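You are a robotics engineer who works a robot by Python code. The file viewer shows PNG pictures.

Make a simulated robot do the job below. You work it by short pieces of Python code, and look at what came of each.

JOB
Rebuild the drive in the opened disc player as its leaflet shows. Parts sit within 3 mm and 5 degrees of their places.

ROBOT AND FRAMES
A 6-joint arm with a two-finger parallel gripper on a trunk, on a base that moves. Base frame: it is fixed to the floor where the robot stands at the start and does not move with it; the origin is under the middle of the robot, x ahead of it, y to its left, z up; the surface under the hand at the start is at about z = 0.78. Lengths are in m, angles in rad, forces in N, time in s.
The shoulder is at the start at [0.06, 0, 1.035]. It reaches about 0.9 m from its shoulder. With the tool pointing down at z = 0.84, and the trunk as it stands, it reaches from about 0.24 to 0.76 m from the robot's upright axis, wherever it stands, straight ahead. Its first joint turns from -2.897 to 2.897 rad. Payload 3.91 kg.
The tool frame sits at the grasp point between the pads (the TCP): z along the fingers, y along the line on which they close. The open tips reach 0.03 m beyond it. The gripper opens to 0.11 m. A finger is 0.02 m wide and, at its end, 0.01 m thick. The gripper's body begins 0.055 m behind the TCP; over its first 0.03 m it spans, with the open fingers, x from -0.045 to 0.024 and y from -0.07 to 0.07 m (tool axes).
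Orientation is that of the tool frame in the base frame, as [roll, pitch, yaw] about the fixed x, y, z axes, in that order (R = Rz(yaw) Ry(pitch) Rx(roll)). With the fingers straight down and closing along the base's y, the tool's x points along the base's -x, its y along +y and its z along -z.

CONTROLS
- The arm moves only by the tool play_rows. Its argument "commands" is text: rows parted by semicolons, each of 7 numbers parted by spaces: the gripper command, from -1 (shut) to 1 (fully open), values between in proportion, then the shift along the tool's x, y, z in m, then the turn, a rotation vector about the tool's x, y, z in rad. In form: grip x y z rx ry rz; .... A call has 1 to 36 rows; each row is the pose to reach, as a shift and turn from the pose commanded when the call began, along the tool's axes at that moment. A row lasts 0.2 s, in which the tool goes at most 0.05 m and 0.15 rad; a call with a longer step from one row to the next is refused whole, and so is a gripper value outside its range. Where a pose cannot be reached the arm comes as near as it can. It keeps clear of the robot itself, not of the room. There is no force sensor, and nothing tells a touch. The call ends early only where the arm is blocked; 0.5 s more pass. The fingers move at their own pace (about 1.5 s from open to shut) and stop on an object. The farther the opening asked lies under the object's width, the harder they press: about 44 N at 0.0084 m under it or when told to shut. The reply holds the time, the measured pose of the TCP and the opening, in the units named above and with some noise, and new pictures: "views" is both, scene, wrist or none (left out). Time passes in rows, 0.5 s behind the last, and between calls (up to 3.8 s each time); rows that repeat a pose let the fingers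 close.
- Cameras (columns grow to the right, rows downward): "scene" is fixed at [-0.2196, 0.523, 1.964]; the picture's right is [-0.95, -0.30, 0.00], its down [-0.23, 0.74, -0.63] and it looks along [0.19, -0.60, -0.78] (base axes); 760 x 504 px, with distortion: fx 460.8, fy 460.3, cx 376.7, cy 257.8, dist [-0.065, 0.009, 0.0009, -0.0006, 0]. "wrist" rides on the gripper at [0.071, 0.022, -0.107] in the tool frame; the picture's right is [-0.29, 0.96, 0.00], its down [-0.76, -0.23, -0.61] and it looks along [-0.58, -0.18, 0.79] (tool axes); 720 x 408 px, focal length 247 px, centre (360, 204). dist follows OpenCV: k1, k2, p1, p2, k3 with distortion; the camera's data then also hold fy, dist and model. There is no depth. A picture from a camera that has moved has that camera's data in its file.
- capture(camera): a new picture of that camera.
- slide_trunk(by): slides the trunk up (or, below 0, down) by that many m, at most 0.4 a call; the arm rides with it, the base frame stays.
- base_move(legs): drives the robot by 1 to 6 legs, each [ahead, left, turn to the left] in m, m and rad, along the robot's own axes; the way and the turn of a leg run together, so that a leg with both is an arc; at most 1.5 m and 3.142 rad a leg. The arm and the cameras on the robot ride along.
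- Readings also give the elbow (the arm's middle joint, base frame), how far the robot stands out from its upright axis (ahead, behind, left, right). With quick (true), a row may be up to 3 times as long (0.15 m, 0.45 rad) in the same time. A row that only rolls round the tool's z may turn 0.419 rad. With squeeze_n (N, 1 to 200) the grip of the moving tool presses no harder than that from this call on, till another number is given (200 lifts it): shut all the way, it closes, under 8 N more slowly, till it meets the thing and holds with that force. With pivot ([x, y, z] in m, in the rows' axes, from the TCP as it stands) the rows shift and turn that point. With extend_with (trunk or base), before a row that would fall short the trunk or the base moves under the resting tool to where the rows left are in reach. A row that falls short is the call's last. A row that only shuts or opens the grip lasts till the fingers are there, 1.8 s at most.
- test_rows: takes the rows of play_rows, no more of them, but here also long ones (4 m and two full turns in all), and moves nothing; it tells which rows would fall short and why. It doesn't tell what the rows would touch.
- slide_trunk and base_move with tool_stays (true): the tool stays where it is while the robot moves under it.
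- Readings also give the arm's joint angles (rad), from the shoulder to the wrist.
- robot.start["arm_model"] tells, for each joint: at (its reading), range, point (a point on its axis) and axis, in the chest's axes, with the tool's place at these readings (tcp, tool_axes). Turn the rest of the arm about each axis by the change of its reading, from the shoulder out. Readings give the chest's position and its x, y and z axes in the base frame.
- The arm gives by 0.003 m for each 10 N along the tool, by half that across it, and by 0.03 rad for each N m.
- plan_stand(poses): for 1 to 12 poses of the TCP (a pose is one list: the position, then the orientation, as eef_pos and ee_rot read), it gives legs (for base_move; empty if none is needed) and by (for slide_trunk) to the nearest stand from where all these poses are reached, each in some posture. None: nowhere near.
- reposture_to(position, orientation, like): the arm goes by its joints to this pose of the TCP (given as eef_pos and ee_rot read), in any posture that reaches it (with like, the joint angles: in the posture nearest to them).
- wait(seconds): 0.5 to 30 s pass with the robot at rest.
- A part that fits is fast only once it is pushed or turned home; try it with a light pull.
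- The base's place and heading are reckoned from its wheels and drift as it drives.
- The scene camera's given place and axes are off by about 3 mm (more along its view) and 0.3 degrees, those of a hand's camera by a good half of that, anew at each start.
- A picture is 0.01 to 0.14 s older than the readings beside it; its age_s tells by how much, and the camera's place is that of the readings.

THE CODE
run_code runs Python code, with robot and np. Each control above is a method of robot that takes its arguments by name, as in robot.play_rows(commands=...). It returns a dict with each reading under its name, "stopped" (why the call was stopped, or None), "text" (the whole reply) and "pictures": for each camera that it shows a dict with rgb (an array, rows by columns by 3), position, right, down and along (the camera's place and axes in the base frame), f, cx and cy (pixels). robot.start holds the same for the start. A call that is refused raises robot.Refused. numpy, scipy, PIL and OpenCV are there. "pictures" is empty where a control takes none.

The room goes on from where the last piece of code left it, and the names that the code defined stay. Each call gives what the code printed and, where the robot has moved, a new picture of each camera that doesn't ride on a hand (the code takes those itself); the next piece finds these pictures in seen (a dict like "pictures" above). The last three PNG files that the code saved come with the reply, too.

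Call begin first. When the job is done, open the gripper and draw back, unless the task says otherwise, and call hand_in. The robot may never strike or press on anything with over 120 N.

Request:
begin()

```text
The code runs in /workdir/runs/start0.
time_s: 0.0
eef_pos: [0.282, -0.2806, 1.1159]
ee_rot: [-3.141, 0.001, 3.141]
gripper_width: 0.11
joint angles: [0.902, 0.162, 0.0, 1.552, 0.0, 1.426, -0.902]
elbow: [0.0786, -0.025, 1.4007]
trunk travel left (down, up): [-0.475, 0.115]
robot x, y, heading: [0.0003, 0.0015, -0.001]
stands out: [0.336, 0.296, 0.296, 0.351]
chest position: [0.001, 0.0001, 1.0346]
chest axes: [[1.0, 0.0, -0.0001], [0.0, 1.0, 0.0], [0.0001, 0.0, 1.0]]
at 0 s; pictures: scene
```

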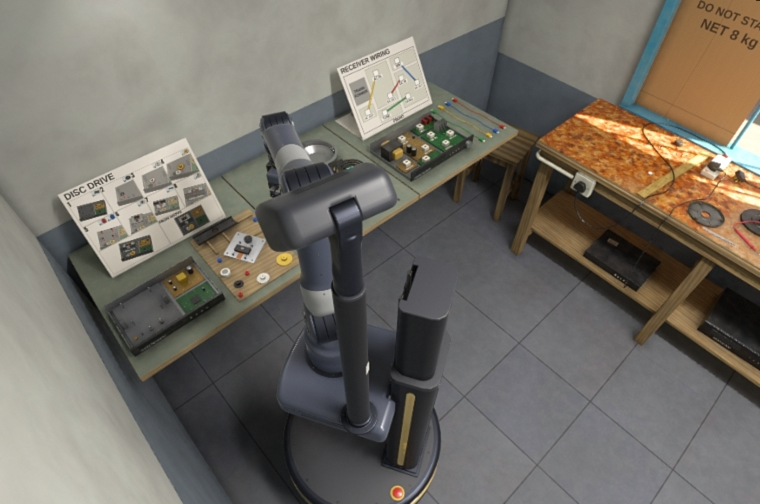

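```python
import pprint
for k,v in robot.start.items():
    if k!='pictures': print(k, ':', v)
print(robot.start['pictures'].keys())
from PIL import Image
r=robot.capture(camera='wrist')
print(r['text'])
p=r['pictures']['wrist']
print({k:v for k,v in p.items() if k!='rgb'})
Image.fromarray(p['rgb']).save('w.png')
s=robot.start['pictures']['scene']
print({k:v for k,v in s.items() if k!='rgb'})
Image.fromarray(s['rgb']).crop((40,120,320,390)).resize((1400,1350),Image.LANCZOS).save('s.png')
```

```text
stopped : None
text : time_s: 0.0
eef_pos: [0.282, -0.2806, 1.1159]
ee_rot: [-3.141, 0.001, 3.141]
gripper_width: 0.11
joint angles: [0.902, 0.162, 0.0, 1.552, 0.0, 1.426, -0.902]
elbow: [0.0786, -0.025, 1.4007]
trunk travel left (down, up): [-0.475, 0.115]
robot x, y, heading: [0.0003, 0.0015, -0.001]
stands out: [0.336, 0.296, 0.296, 0.351]
chest position: [0.001, 0.0001, 1.0346]
chest axes: [[1.0, 0.0, -0.0001], [0.0, 1.0, 0.0], [0.0001, 0.0, 1.0]]
time_s : 0.0
eef_pos : [0.282, -0.2806, 1.1159]
ee_rot : [-3.141, 0.001, 3.141]
gripper_width : 0.11
joint angles : [0.902, 0.162, 0.0, 1.552, 0.0, 1.426, -0.902]
elbow : [0.0786, -0.025, 1.4007]
trunk travel left (down, up) : [-0.475, 0.115]
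robot x, y, heading : [0.0003, 0.0015, -0.001]
stands out : [0.336, 0.296, 0.296, 0.351]
chest position : [0.001, 0.0001, 1.0346]
chest axes : [[1.0, 0.0, -0.0001], [0.0, 1.0, 0.0], [0.0001, 0.0, 1.0]]
arm_model : {'at': [0.90234, 0.16249, 0.0, 1.55247, 0.0, 1.42681, -0.90234], 'range': [[-2.86234, 2.86234], [-1.46608, 2.05949], [0.0, 0.0], [0.03491, 2.6529], [-2.86234, 2.86234], [-2.00713, 2.00713], [-3.00197, 3.00197]], 'point': [[0.0599, 0.0, -0.1655], [0.0599, 0.0, 0.0002], [0.0708, -0.0138, 0.1079], [0.078, -0.0229, 0.3642], [0.1413, -0.103, 0.3191], [0.2814, -0.2805, 0.2863], [0.2814, -0.2805, 0.2163]], 'axis': [[0.0001, 0.0, -1.0], [0.7848, 0.6197, 0.0], [0.0, 0.0, 0.0], [0.7848, 0.6197, 0.0], [0.6133, -0.7767, -0.1435], [0.7848, 0.6197, 0.0], [0.0, 0.0, -1.0]], 'slides': [False, False, False, False, False, False, False], 'tcp': [0.2814, -0.2805, 0.0813], 'tool_axes': [[-1.0, 0.0, 0.0], [0.0, 1.0, 0.0], [0.0, 0.0, -1.0]]}
dict_keys(['scene', 'wrist'])
taken
{'position': array([ 0.212 , -0.2598,  1.2231]), 'right': array([2.919e-01, 9.565e-01, 8.000e-04]), 'down': array([ 0.7595, -0.2323,  0.6076]), 'along': array([ 0.5813, -0.1768, -0.7943]), 'f': 247.0, 'cx': 360.0, 'cy': 204.0, 'age_s': 0.03}
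{'position': array([-0.2196,  0.523 ,  1.964 ]), 'right': array([-0.9532, -0.3024,  0.    ]), 'down': array([-0.235 ,  0.7405, -0.6296]), 'along': array([ 0.1904, -0.6001, -0.7769]), 'f': 460.8, 'cx': 376.7, 'cy': 257.8, 'fy': 460.3, 'dist': array([-0.065 ,  0.009 ,  0.0009, -0.0006,  0.    ]), 'model': 'radial', 'age_s': 0.04}
at 0 s; pictures: w.png, s.png
```

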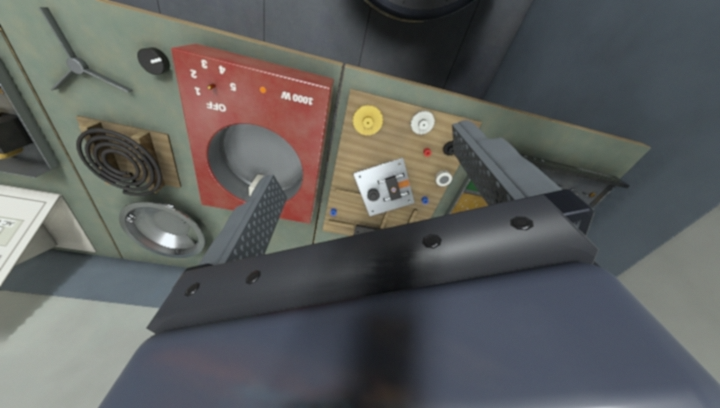

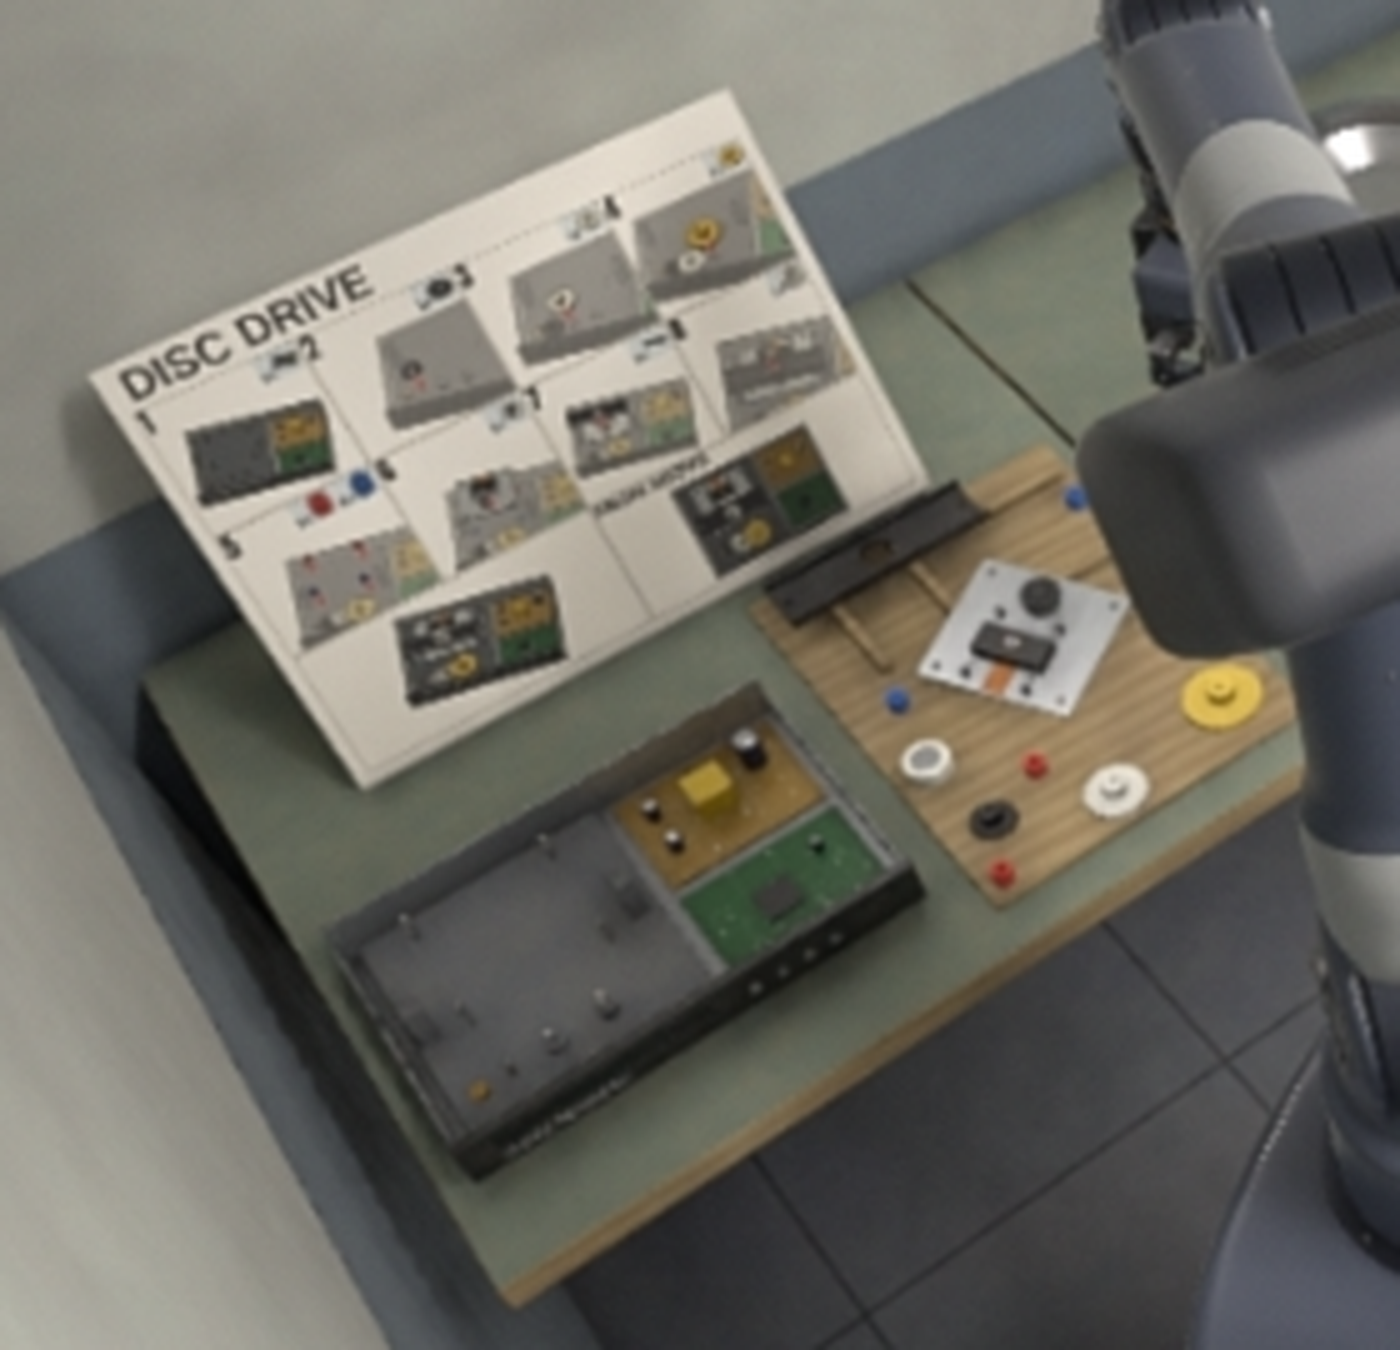

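```python
import cv2
from scipy.spatial.transform import Rotation as Rot
from PIL import Image, ImageDraw
np.set_printoptions(precision=4, suppress=True)
def ray(c,u,v):
    if 'dist' in c:
        K=np.array([[c['f'],0,c['cx']],[0,c['fy'],c['cy']],[0,0,1]])
        x,y=cv2.undistortPoints(np.array([[[u,v]]],float),K,np.array(c['dist'])).ravel()
    else:
        x,y=(u-c['cx'])/c['f'],(v-c['cy'])/c['f']
    d=np.array(c['right'])*x+np.array(c['down'])*y+np.array(c['along'])
    return d/np.linalg.norm(d)
def hit(c,u,v,z):
    d=ray(c,u,v); o=np.array(c['position'])
    return o+d*(z-o[2])/d[2]
S0=robot.start['pictures']['scene']
def sp(u,v): return (40+u/5,120+v/5)
for n,(u,v,z) in dict(benchcornerFL=(510,1305,.78),benchBL=(145,680,.78),bench2=(1300,780,.78),playerFL=(475,1180,.78),playerFR=(925,900,.78),playerBR=(755,685,.83),playerBL=(325,935,.83),leafBL=(365,790,.78),leafBR=(930,480,.78),board1=(1000,905,.79),board2=(750,600,.79),board3=(1045,445,.79),yellow=(1220,695,.79),white=(1115,790,.79),black=(995,820,.79),mech=(1025,640,.8)).items():
    print(n,hit(S0,*sp(u,v),z))
for z in (.95,1.0,1.05):
  print(hit(S0,*sp(90,375),z),hit(S0,*sp(727,90),z))
```

```text
benchcornerFL [0.5562 0.2223 0.78  ]
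benchBL [ 1.0742 -0.0824  0.78  ]
bench2 [ 0.2825 -0.2454  0.78  ]
playerFL [0.6215 0.1635 0.78  ]
playerFR [ 0.4677 -0.089   0.78  ]
playerBR [ 0.6265 -0.1764  0.83  ]
playerBL [0.772  0.0708 0.83  ]
leafBL [ 0.864  -0.0515  0.78  ]
leafBR [ 0.6461 -0.4126  0.78  ]
board1 [ 0.4158 -0.0948  0.79  ]
board2 [ 0.7008 -0.2658  0.79  ]
board3 [ 0.5761 -0.461   0.79  ]
yellow [ 0.3564 -0.2871  0.79  ]
white [ 0.3875 -0.1958  0.79  ]
black [ 0.4496 -0.1514  0.79  ]
mech [ 0.4958 -0.2838  0.8   ]
[ 1.1127 -0.1977  0.95  ] [ 0.8676 -0.5878  0.95  ]
[ 1.047  -0.1622  1.    ] [ 0.814 -0.533  1.   ]
[ 0.9813 -0.1266  1.05  ] [ 0.7604 -0.4782  1.05  ]
at 0 s; pictures: none, as the robot has not moved
```

```python
Image.fromarray(S0['rgb']).crop((60,280,480,504)).resize((1680,896),Image.LANCZOS).save('s.png')
th=np.radians(-30.3)
A=np.array([np.cos(th),np.sin(th),0]);L=np.array([-np.sin(th),np.cos(th),0]);Z=np.array([0,0,1.])
def al(p): return np.array([p@A,p@L,p[2]])
for u,v in [(175,410),(200,445),(235,500)]:
    print(al(hit(S0,u,v,0)))
for u,v in [(141,381),(300,277),(418,197),(68,256)]:
    print(al(hit(S0,u,v,0.78)))
```

```text
[0.6826 0.5074 0.    ]
[0.4744 0.4989 0.    ]
[ 0.194   0.5016 -0.    ]
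[0.3699 0.4747 0.78  ]
[ 0.3644 -0.067   0.78  ]
[ 0.3715 -0.6112  0.78  ]
[0.9715 0.4735 0.78  ]
at 0 s; pictures: s.png
```

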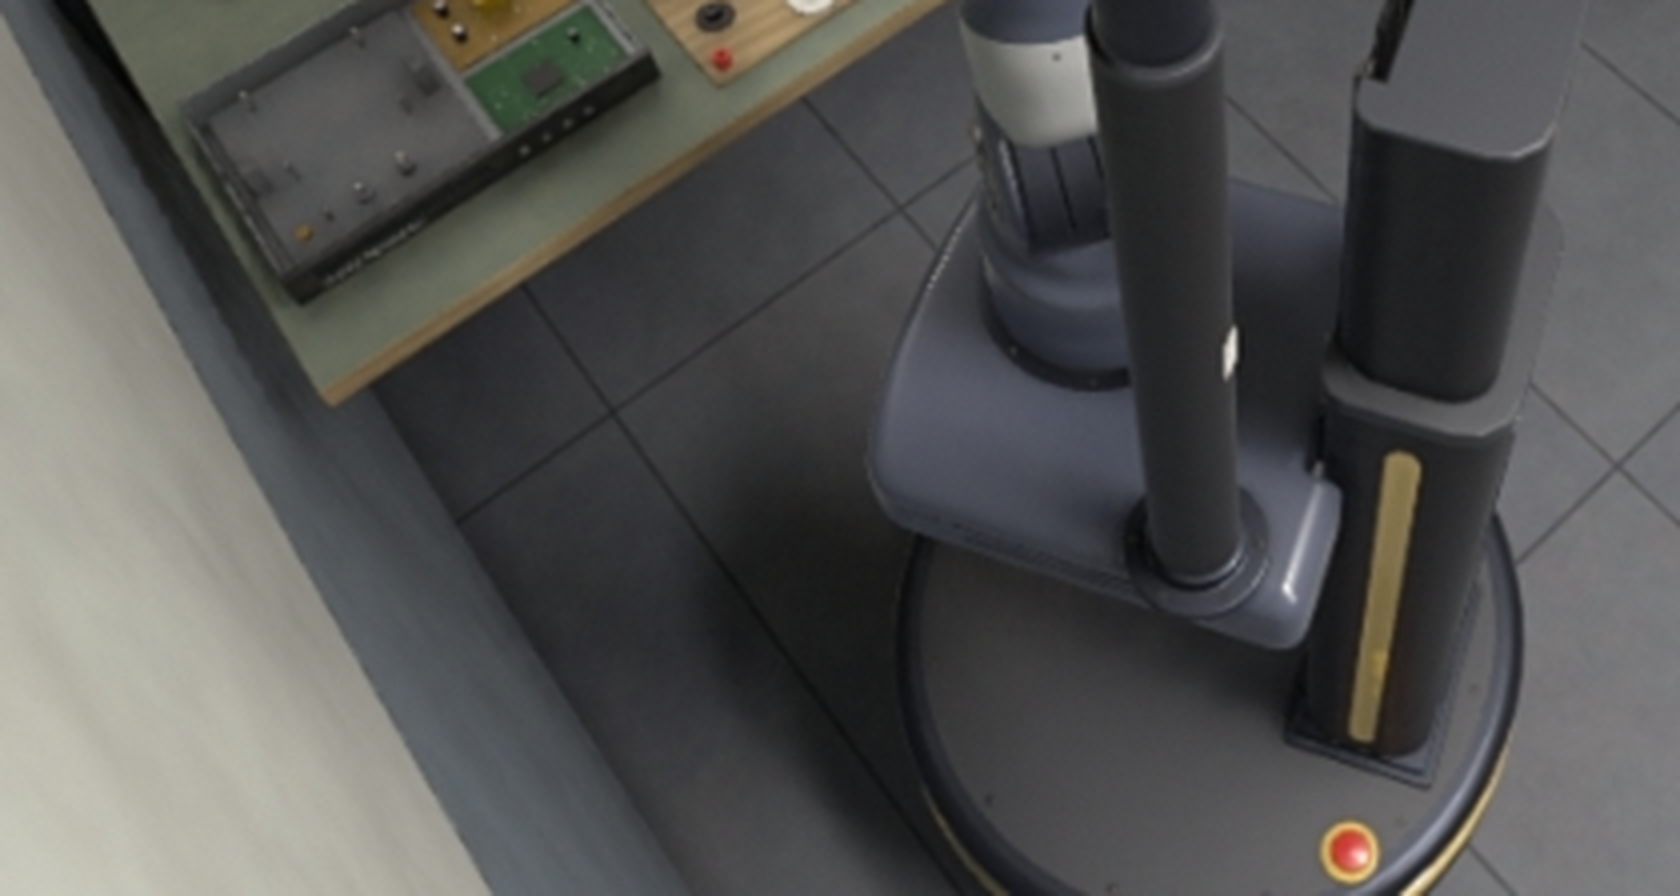

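```python
r=robot.base_move(legs=[[0,0,float(th)],[0.04,0.06,0]])
print(r['text'])
```

```text
time_s: 2.8
eef_pos: [0.1729, -0.3487, 1.1149]
ee_rot: [-3.14, 0.0, 2.628]
gripper_width: 0.11
joint angles: [0.902, 0.162, 0.0, 1.552, 0.0, 1.426, -0.902]
elbow: [0.1206, -0.025, 1.3999]
trunk travel left (down, up): [-0.475, 0.115]
robot x, y, heading: [0.0645, 0.0348, -0.515]
stands out: [0.336, 0.296, 0.296, 0.351]
chest position: [0.0653, 0.0349, 1.0352]
chest axes: [[0.8704, -0.4923, -0.0001], [0.4923, 0.8704, 0.0], [0.0001, 0.0, 1.0]]
at 3 s; pictures: scene
```

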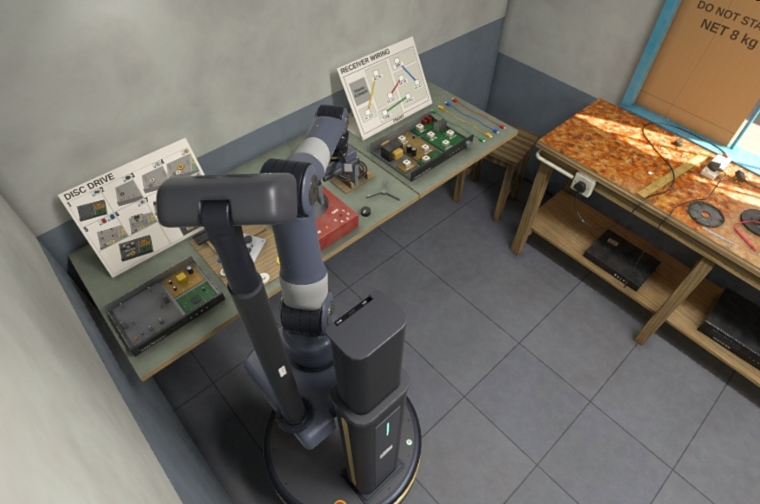

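```python
M=np.stack([A,L,Z],1)   # bench -> base
class St: pass
st=St(); st.g=1.0; st.log=[]
def upd(r):
    st.p=M.T@np.array(r['eef_pos']); st.R=M.T@Rot.from_euler('xyz',r['ee_rot']).as_matrix()
    st.w=r['gripper_width']; st.q=np.array(r['joint angles']); st.r=r
upd(r); st.cp=st.p.copy(); st.cR=st.R.copy()
def Rz(a): return Rot.from_euler('z',a,degrees=True).as_matrix()
def Ry(a): return Rot.from_euler('y',a,degrees=True).as_matrix()
def Rx(a): return Rot.from_euler('x',a,degrees=True).as_matrix()
D0=np.diag([-1.,1,-1])
def down(yaw=0,tilt=0):  # tilt>0: fingers lean towards the tool's -x (ahead at yaw 0)
    return Rz(yaw)@Ry(-tilt)@D0
def g_of(w): return float(np.clip(w/0.11*2-1,-1,1))
def mkrows(wps,g,step,rstep,p0,R0):
    out=[];p,R=p0,R0
    for (p1,R1) in wps:
        rv=Rot.from_matrix(R.T@R1).as_rotvec()
        n=max(1,int(np.ceil(np.linalg.norm(p1-p)/step-1e-6)),int(np.ceil(np.linalg.norm(rv)/rstep-1e-6)))
        for i in range(1,n+1):
            out.append((p+(p1-p)*i/n,R@Rot.from_rotvec(rv*i/n).as_matrix()))
        p,R=p1,R1
    return out
def fmt(rows,g,p0,R0):
    return ';'.join(' '.join('%.6f'%x for x in [g,*(R0.T@(p-p0)),*Rot.from_matrix(R0.T@R).as_rotvec()]) for p,R in rows)
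def play(rows,g=None,**kw):
    if g is not None: st.g=g
    while rows:
        ch,rows=rows[:34],rows[34:]
        r=robot.play_rows(commands=fmt(ch,st.g,st.cp,st.cR),views='none',**kw); upd(r)
        st.cp,st.cR=ch[-1][0].copy(),ch[-1][1].copy()
        if r['stopped']:
            print('STOPPED',r['text']); st.cp,st.cR=st.p.copy(),st.R.copy(); raise RuntimeError('stopped')
    return r
def move(p=None,R=None,g=None,step=0.03,rstep=0.12,via=(),**kw):
    p=st.cp if p is None else np.array(p,float); R=st.cR if R is None else R
    wps=[(np.array(a,float),R if b is None else b) for a,b in via]+[(p,R)]
    return play(mkrows(wps,g,step,rstep,st.cp,st.cR),g,**kw)
def test(p,R):
    return robot.test_rows(commands=fmt([(np.array(p,float),R)],st.g,st.cp,st.cR))['text']
def err():
    return (st.p-st.cp)*1000, np.degrees(Rot.from_matrix(st.R@st.cR.T).as_rotvec())
def rep(s=''):
    e=err(); print(s,'p',st.p,'err mm',e[0].round(2),'deg',e[1].round(2),'w',st.w,'q',st.q.round(2),'t',st.r['time_s'])
PICS={}
def snap(name=None,n=1):
    ims=[];ps=[];Rs=[]
    for i in range(n):
        c=robot.capture(camera='wrist')['pictures']['wrist']; ims.append(c['rgb'].astype(np.float32))
        ps.append(M.T@np.array(c['position'])); Rs.append(M.T@np.stack([c['right'],c['down'],c['along']],1))
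    Rm=Rot.from_matrix(np.array(Rs)).mean().as_matrix()
    d=dict(rgb=np.mean(ims,0),position=np.mean(ps,0),right=Rm[:,0],down=Rm[:,1],along=Rm[:,2],f=247.,cx=360.,cy=204.,tp=st.p.copy(),tR=st.R.copy(),w=st.w)
    if name: PICS[name]=d
    return d
def u8(a): return np.clip(a,0,255).astype(np.uint8)
def show(c,fn='w.png',box=None,s=2,rot=True):
    im=Image.fromarray(u8(c['rgb']))
    if box: im=im.crop(box)
    im=im.resize((int(im.width*s),int(im.height*s)),Image.BICUBIC)
    if rot: im=im.rotate(180)
    im.save(fn)
print(st.p,st.R)
print(test([0.56,0.12,1.05],down(0)))
move([0.56,0.12,1.05],down(0))
rep()
c=snap('o1',3); show(c)
```

```text
[ 0.3252 -0.2138  1.1149] [[-0.9999 -0.0152  0.    ]
 [-0.0152  0.9999 -0.0016]
 [-0.     -0.0016 -1.    ]]
every row is in reach
 p [0.5594 0.1194 1.0513] err mm [-0.64 -0.57  1.3 ] deg [-0.03 -0.06  0.3 ] w 0.11 q [-0.11  0.49  0.    1.34  0.    1.31  0.12] t 6.2
at 6 s; pictures: scene, w.png
```

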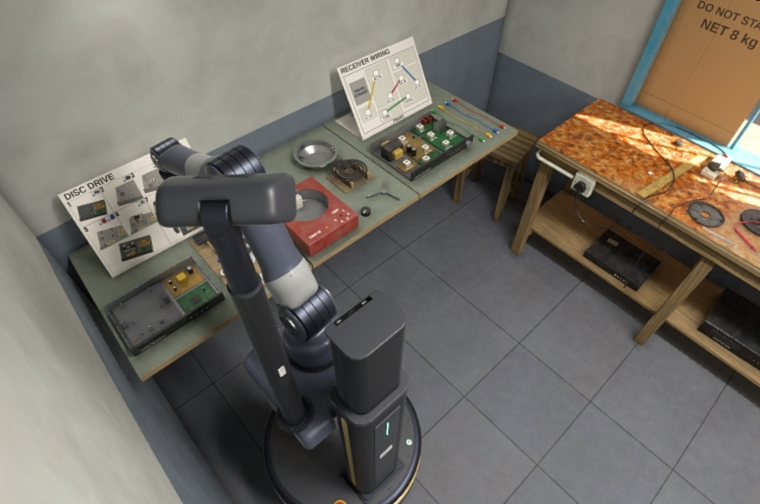

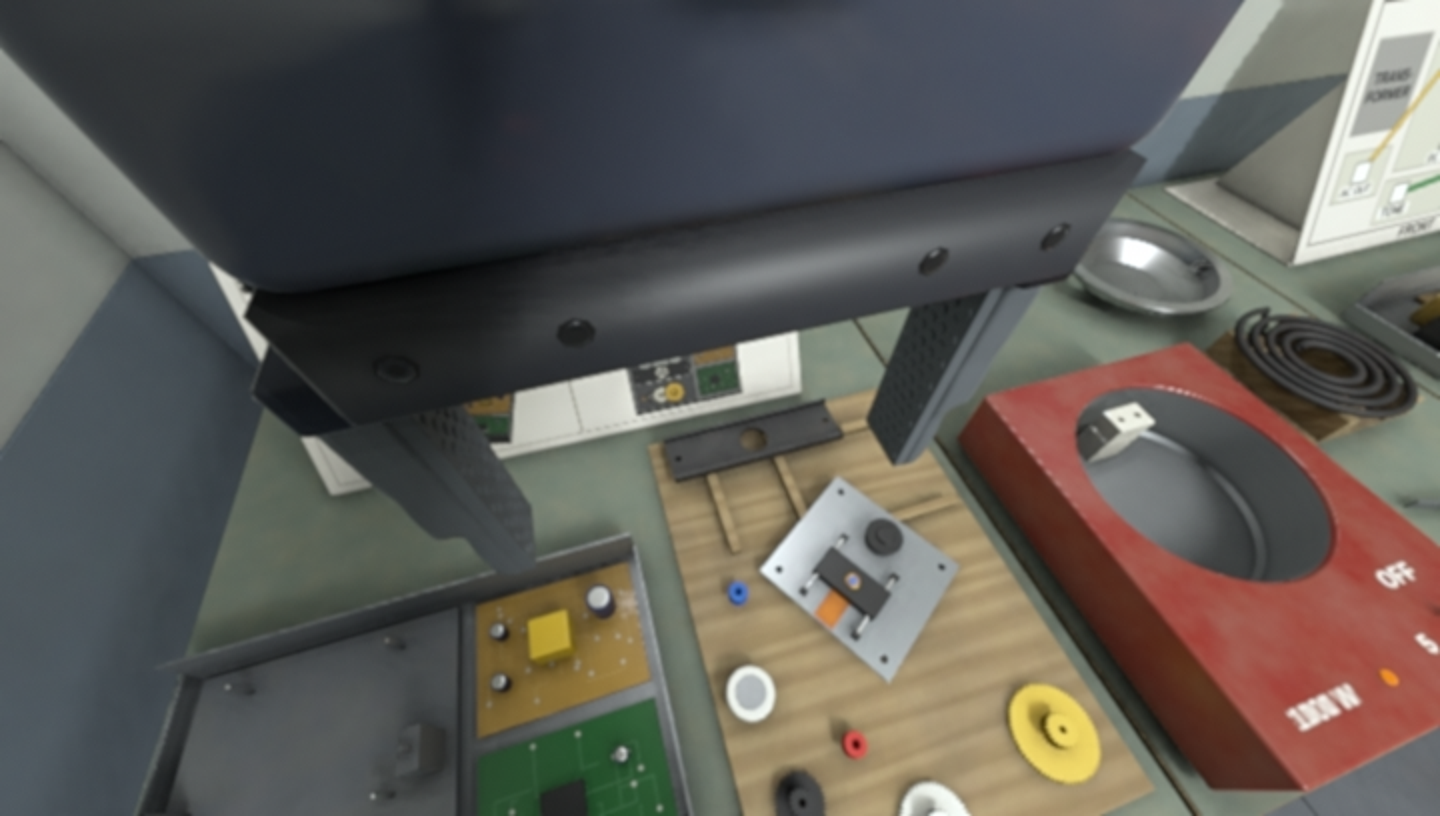

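```python
CAM=np.array([0.071,0.022,-0.107])
def campose(cpos,R): return np.array(cpos)-R@CAM
R=down(0,35); p=campose([0.63,0.20,1.07],R); print(p,test(p,R))
move(p,R); rep()
c=snap('l0',4); show(c)
```

```text
[0.7495 0.178  1.0231] every row is in reach
 p [0.7492 0.175  1.0232] err mm [-0.29 -2.98  0.13] deg [0.31 0.11 0.  ] w 0.11 q [-0.19  0.77  0.    1.1  -0.18  0.69  0.32] t 8.8
at 9 s; pictures: scene, w.png
```

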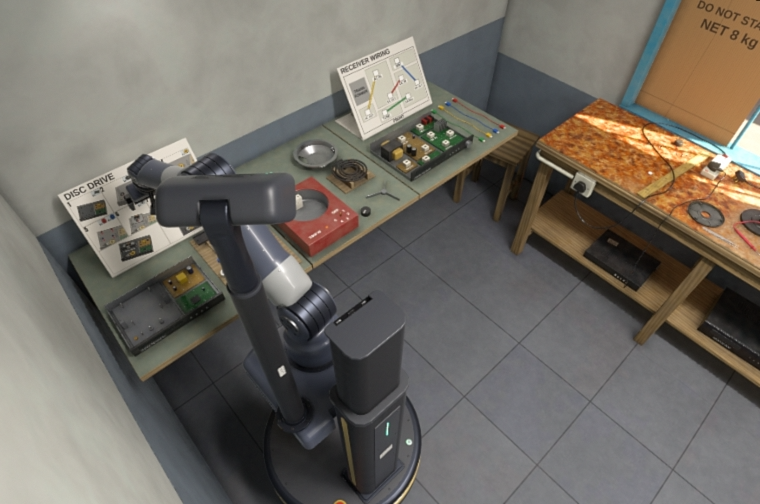

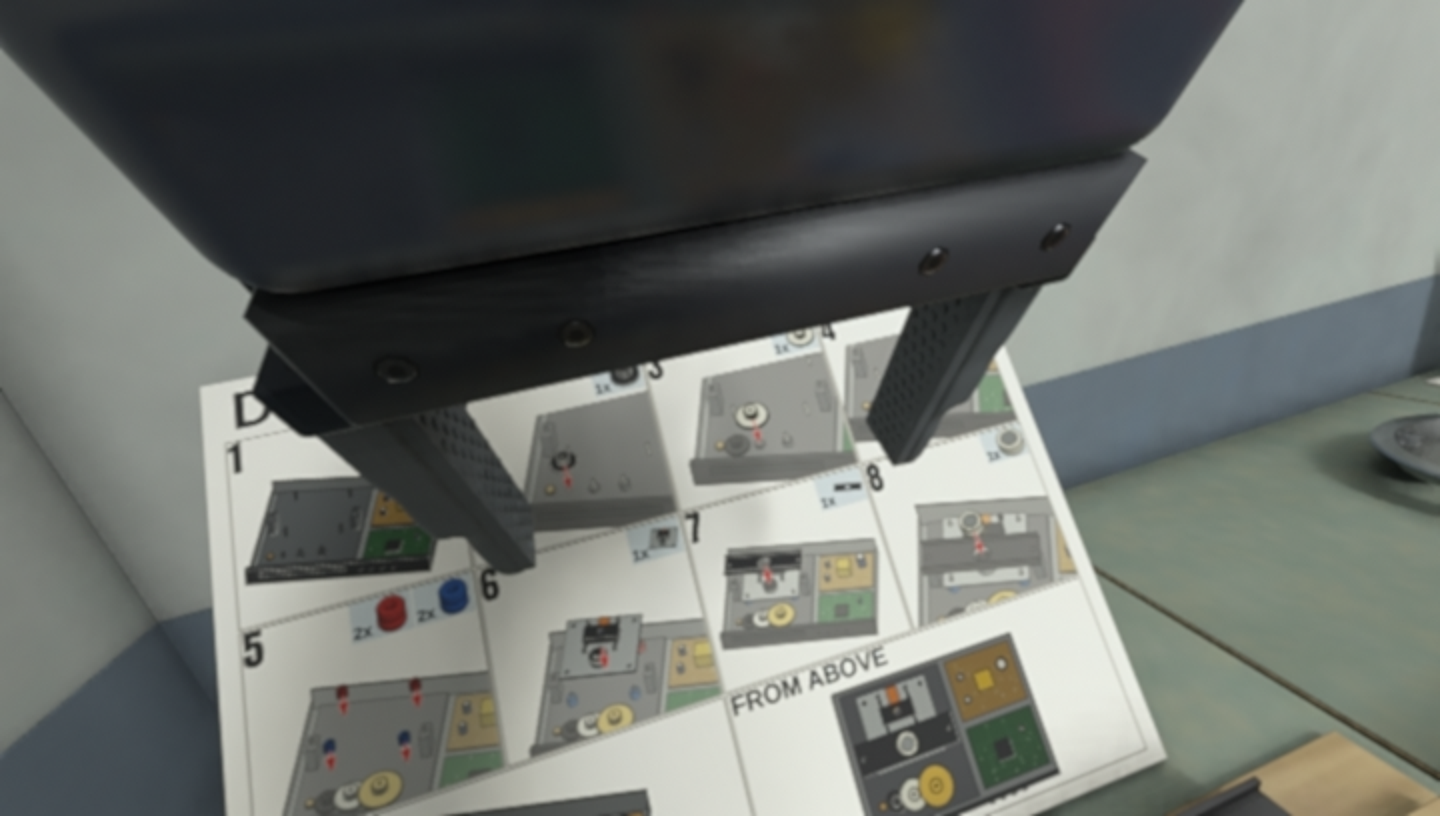

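```python
def tob(c):
    d=dict(c)
    for k in ('position','right','down','along'): d[k]=M.T@np.array(c[k])
    return d
SB=tob(S0)
def tri(obs):
    Am=np.zeros((3,3));b=np.zeros(3)
    for c,u,v in obs:
        d=ray(c,u,v);P=np.eye(3)-np.outer(d,d);Am+=P;b+=P@c['position']
    x=np.linalg.solve(Am,b)
    res=[np.linalg.norm(np.cross(x-c['position'],ray(c,u,v)))*1000 for c,u,v in obs]
    return x,np.round(res,1)
def ro(x,y): return (720-x/2-.5,408-y/2-.5)
l0=PICS['l0'];o1=PICS['o1']
print(tri([(l0,*ro(200,388)),(SB,*sp(90,375))]))
print(tri([(l0,*ro(1166,760)),(SB,*sp(930,480)),(o1,*ro(801,392))]))
print(tri([(o1,*ro(331,494)),(SB,*sp(365,790))]))
print(tri([(l0,*ro(242,630)),(SB,*sp(215,535))]))
```

```text
(array([0.9126, 0.3875, 1.0462]), array([2.8, 2.8]))
(array([ 0.7619, -0.0265,  0.7806]), array([2.2, 3.8, 2. ]))
(array([0.7602, 0.3913, 0.7932]), array([1.4, 1.4]))
(array([0.8539, 0.3789, 0.9473]), array([2., 2.]))
at 9 s; pictures: none, as the robot has not moved
```

```python
LO=np.array([0.9126,0.389,1.0462]); Ls=np.array([0,-1.,0]); Lt=np.array([-0.512,0,-0.859]); Ln=np.cross(Ls,Lt); Ln=Ln*np.sign(Ln[0]) # into leaflet
print(Ln)
def proj(c,P):
    P=np.asarray(P,float)-c['position']
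    z=P@c['along']; return np.stack([c['f']*(P@c['right'])/z+c['cx'],c['f']*(P@c['down'])/z+c['cy']],-1)
def rect(c,O,ex,ey,w,h,res):
    xs=np.arange(int(w/res))*res; ys=np.arange(int(h/res))*res
    P=O+xs[None,:,None]*ex+ys[:,None,None]*ey
    uv=proj(c,P).astype(np.float32)
    return cv2.remap(c['rgb'].astype(np.float32),uv[...,0],uv[...,1],cv2.INTER_CUBIC,borderValue=0)
def sharp(im,s,a=1.0):
    return im+a*(im-cv2.GaussianBlur(im,(0,0),s))
def leaf(s,t,tilt,name,clear=0.028):
    R=down(0,tilt); v=R@np.array([-0.15,-0.06,1]); T=LO+s*Ls+t*Lt
    dt=max((R@(np.array([x,0,0.03])-CAM))@Ln for x in(-.01,.01))
    cam=T-v*(dt+clear)/(v@Ln); p=campose(cam,R)
    tx=test(p,R)
    if 'every row' not in tx: print(tx); return
    move(p,R); robot.wait(seconds=0.5); rep(name)
    return snap(name,6)
def leafim(name,s,t,w=0.13,h=0.11,res=0.00018):
    return u8(sharp(rect(PICS[name],LO+(s-w/2)*Ls+(t-h/2)*Lt,Ls,Lt,w,h,res),5,1.0))
ims=[]
for i,s in enumerate([0.06,0.16,0.26,0.36]):
    leaf(s,0.075,68,'p%d'%(i+1)); ims.append(leafim('p%d'%(i+1),s,0.075))
Image.fromarray(np.vstack([np.hstack(ims[:2]),np.hstack(ims[2:])])).save('a.png')
show(PICS['p2'])
```

```text
[ 0.859  0.    -0.512]
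p1 p [0.8436 0.3156 1.0474] err mm [ 0.53 -0.94  2.29] deg [ 0.08 -0.01  0.09] w 0.11 q [-0.41  1.02  0.    0.85 -1.29  0.41  1.44] t 10.5
p2 p [0.8439 0.2168 1.0465] err mm [0.84 0.21 1.39] deg [ 0.1  -0.01  0.09] w 0.11 q [-0.25  0.93  0.    1.02 -1.52  0.24  1.62] t 12.3
p3 p [0.8444 0.1166 1.0493] err mm [ 1.38 -0.01  4.19] deg [0.19 0.16 0.3 ] w 0.11 q [-0.08  0.88  0.    1.11 -1.93  0.09  1.97] t 14.0
would fall short: row 1 (row 1: joint 4 at its end (1 is at the shoulder); short by 0.049 m and 0.0 rad; another posture of the arm reaches the last pose; with extend_with the robot looks for a place from which the rows are in reach)
Traceback (most recent call last):
  File "code8", line 26, in <module>
    leaf(s,0.075,68,'p%d'%(i+1)); ims.append(leafim('p%d'%(i+1),s,0.075))
                                             ~~~~~~^^^^^^^^^^^^^^^^^^^^^
  File "code8", line 23, in leafim
    return u8(sharp(rect(PICS[name],LO+(s-w/2)*Ls+(t-h/2)*Lt,Ls,Lt,w,h,res),5,1.0))
                         ~~~~^^^^^^
KeyError: 'p4'
at 14 s; pictures: scene
```

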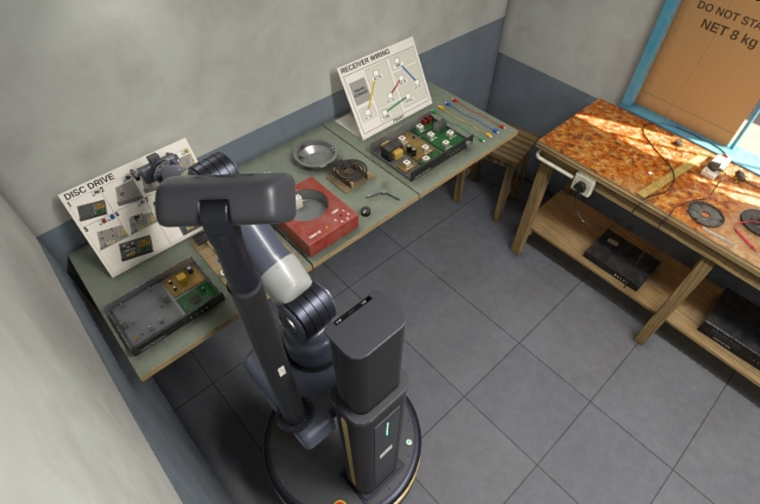

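```python
leaf(0.16,0.075,52,'p2b')
leaf(0.36,0.075,52,'p4'); ims.append(leafim('p4',0.36,0.075))
Image.fromarray(np.vstack([np.hstack(ims[:2]),np.hstack(ims[2:])])).save('a.png')
ims2=[]
for i,s in list(enumerate([0.06,0.16,0.26,0.36]))[::-1]:
    leaf(s,0.16,58,'p%d'%(i+5)); ims2.insert(0,leafim('p%d'%(i+5),s,0.16))
Image.fromarray(np.vstack([np.hstack(ims2[:2]),np.hstack(ims2[2:])])).save('b.png')
```

```text
p2b p [0.851  0.2164 1.0573] err mm [ 0.33 -0.93 -0.21] deg [-0.09  0.03 -0.28] w 0.11 q [-0.24  0.96  0.    0.77 -0.39  0.55  0.5 ] t 16.2
p4 p [0.8512 0.0158 1.0594] err mm [ 0.56 -1.52  1.89] deg [ 0.06 -0.08 -0.14] w 0.11 q [ 0.1   0.91  0.    0.87  0.14  0.46 -0.18] t 18.5
p8 p [0.8048 0.0143 0.9779] err mm [-0.08 -2.66 -1.29] deg [ 0.17  0.36 -0.06] w 0.11 q [ 0.11  0.88  0.    1.24  1.34  0.08 -1.38] t 20.6
p7 p [0.8035 0.1145 0.9793] err mm [-1.42 -2.45  0.11] deg [ 0.14 -0.16 -0.11] w 0.11 q [-0.08  0.88  0.    1.24  1.66 -0.08 -1.61] t 22.3
p6 p [0.8013 0.2144 0.9816] err mm [-3.6  -2.61  2.41] deg [ 0.05  0.07 -0.14] w 0.11 q [-0.26  0.92  0.    1.16  1.86 -0.24 -1.71] t 24.0
p5 p [0.802  0.3148 0.982 ] err mm [-2.89 -2.13  2.81] deg [ 0.05  0.07 -0.14] w 0.11 q [-0.43  1.    0.    0.99  2.   -0.41 -1.79] t 25.8
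at 26 s; pictures: scene, a.png, b.png
```

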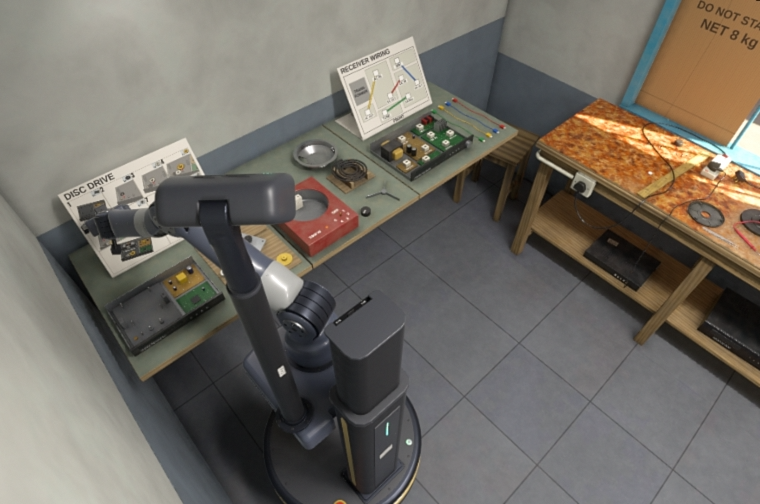

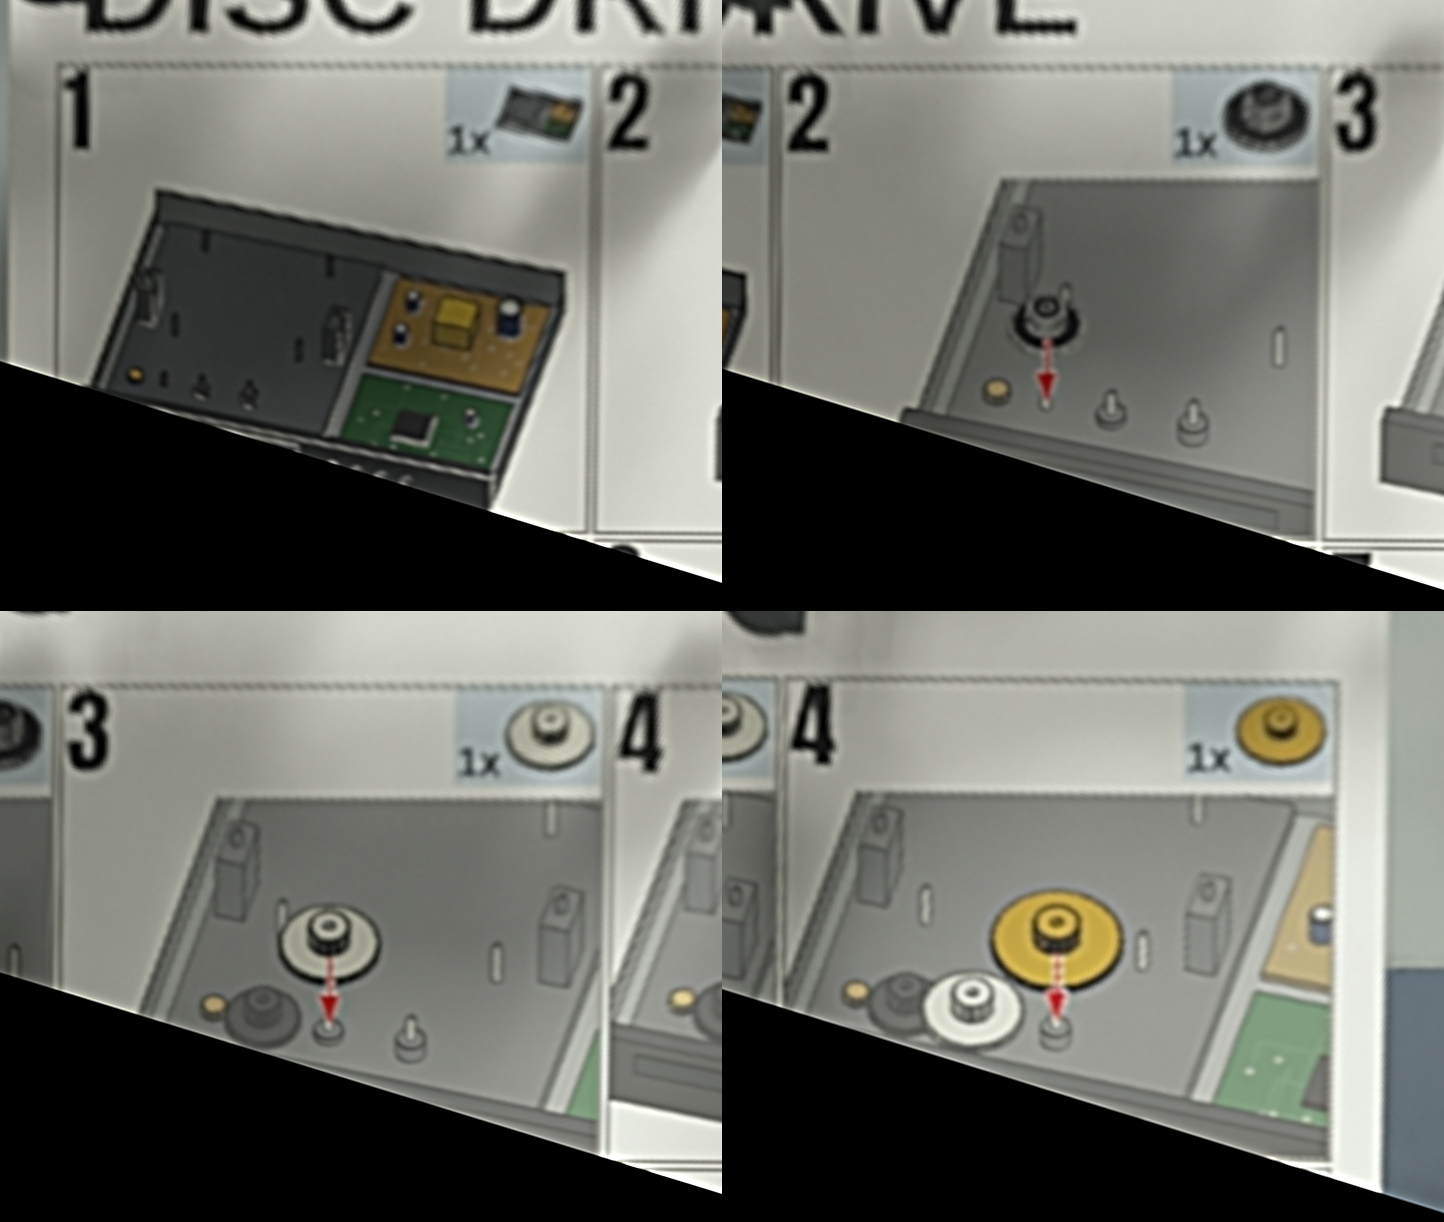

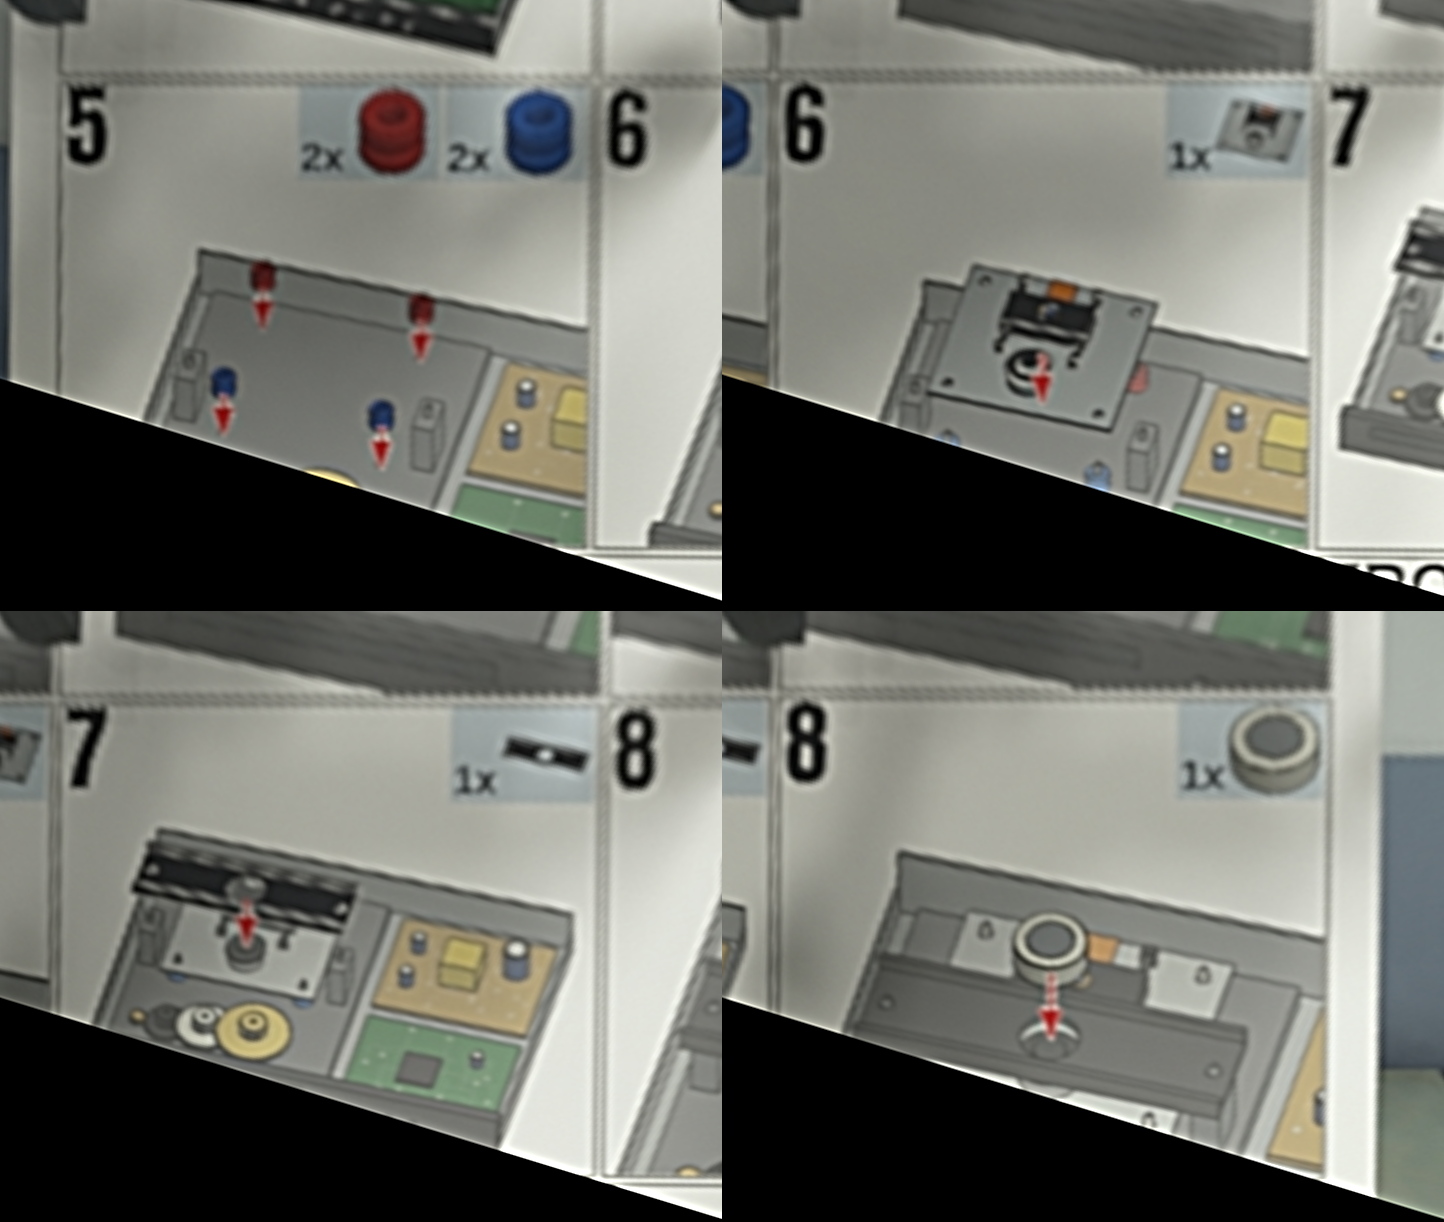

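```python
move([0.74,0.03,1.02],down(0,58)); rep()
move([0.72,0.03,1.04],down(0,30)); rep()
```

```text
p [0.7465 0.0689 1.017 ] err mm [ 6.49 38.94 -3.  ] deg [ 0.05  0.59 -0.31] w 0.11 q [ 0.    0.69  0.    1.46  1.19 -0.01 -1.18] t 29.2
 p [0.7466 0.0689 1.0172] err mm [ 26.63  38.91 -22.8 ] deg [ -0.03 -27.41  -0.32] w 0.11 q [ 0.    0.69  0.    1.46  1.19 -0.01 -1.18] t 29.5
at 30 s; pictures: scene
```

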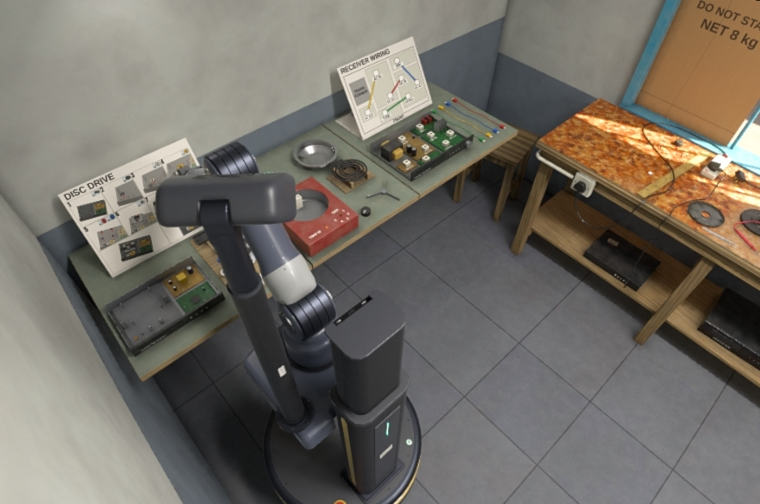

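```python
print(st.r['text'])
def play(rows,g=None,**kw):
    if g is not None: st.g=g
    while rows:
        ch,rows=rows[:34],rows[34:]
        r=robot.play_rows(commands=fmt(ch,st.g,st.cp,st.cR),views='none',**kw); upd(r)
        st.cp,st.cR=ch[-1][0].copy(),ch[-1][1].copy()
        if r['stopped'] or 'short' in r['text']:
            print('STOPPED',r['text']); st.cp,st.cR=st.p.copy(),st.R.copy(); raise RuntimeError('stopped')
    return r
def repost(p,R,like):
    r=robot.reposture_to(position=[float(x) for x in M@np.array(p)],orientation=[float(x) for x in Rot.from_matrix(M@R).as_euler('xyz')],like=like)
    upd(r); st.cp=np.array(p,float); st.cR=R.copy(); print(r['text'])
repost([0.70,0.07,1.03],down(0,30),[0,0.7,0,1.3,0,0.6,0]); rep()
```

```text
time_s: 29.5
eef_pos: [0.6794, -0.3172, 1.0172]
ee_rot: [3.14, 1.002, 2.606]
gripper_width: 0.11
joint angles: [0.005, 0.686, 0.0, 1.456, 1.192, -0.01, -1.185]
elbow: [0.2976, -0.0992, 1.3357]
out of reach, approached as far as the arm can: row 1 (row 1: the arm can't take that pose from this posture; short by 0.006 m and 0.105 rad)
joints allow a turn about the tool's z of: [5.76, -3.142]
trunk travel left (down, up): [-0.475, 0.115]
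robot x, y, heading: [0.0645, 0.0349, -0.515]
stands out: [0.739, 0.296, 0.296, 0.296]
chest position: [0.0657, 0.0337, 1.0347]
chest axes: [[0.8704, -0.4923, -0.0009], [0.4923, 0.8704, -0.0004], [0.001, -0.0001, 1.0]]
time_s: 31.6
eef_pos: [0.6379, -0.2928, 1.029]
ee_rot: [3.139, 0.524, 2.613]
gripper_width: 0.11
joint angles: [0.003, 0.63, 0.0, 1.278, -0.007, 0.71, 0.016]
elbow: [0.2817, -0.0892, 1.3484]
trunk travel left (down, up): [-0.475, 0.115]
robot x, y, heading: [0.0645, 0.0349, -0.515]
stands out: [0.685, 0.296, 0.296, 0.296]
chest position: [0.0657, 0.0337, 1.0347]
chest axes: [[0.8704, -0.4923, -0.0009], [0.4923, 0.8704, -0.0004], [0.001, -0.0001, 1.0]]
 p [0.6985 0.069  1.029 ] err mm [-1.51 -0.96 -1.  ] deg [ 0.13 -0.02  0.09] w 0.11 q [ 0.    0.63  0.    1.28 -0.01  0.71  0.02] t 31.6
at 32 s; pictures: scene
```

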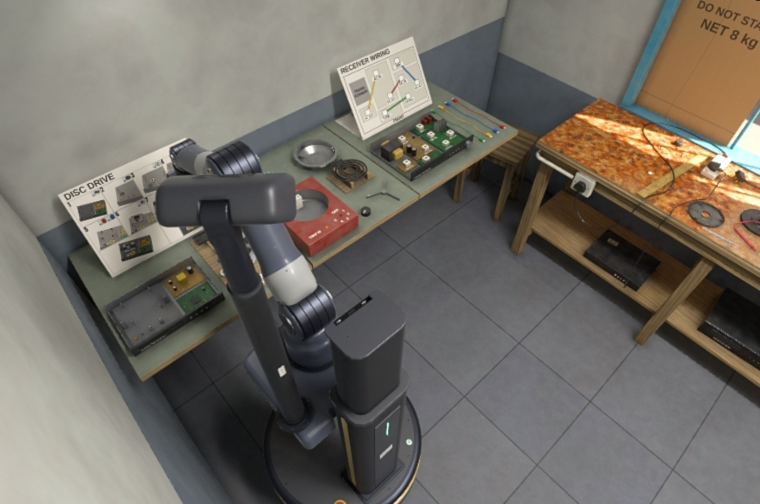

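```python
leaf(0.31,0.27,35,'f2',clear=0.035)
a=leafim('f2',0.31,0.25,0.14,0.11,0.00014)
leaf(0.11,0.27,35,'f1',clear=0.035)
b=leafim('f1',0.11,0.25,0.14,0.11,0.00014)
Image.fromarray(np.hstack([b,a])).save('a.png')
show(PICS['f1'])
```

```text
f2 p [0.758  0.0693 0.913 ] err mm [2.27 0.39 0.2 ] deg [0.07 0.05 0.01] w 0.11 q [ 0.    0.91  0.    1.21 -0.01  0.41  0.02] t 33.1
f1 p [0.754  0.2682 0.9134] err mm [-1.7  -0.75  0.6 ] deg [0.07 0.05 0.01] w 0.11 q [-0.35  0.99  0.    1.05 -0.39  0.56  0.64] t 35.9
at 36 s; pictures: scene, a.png, w.png
```

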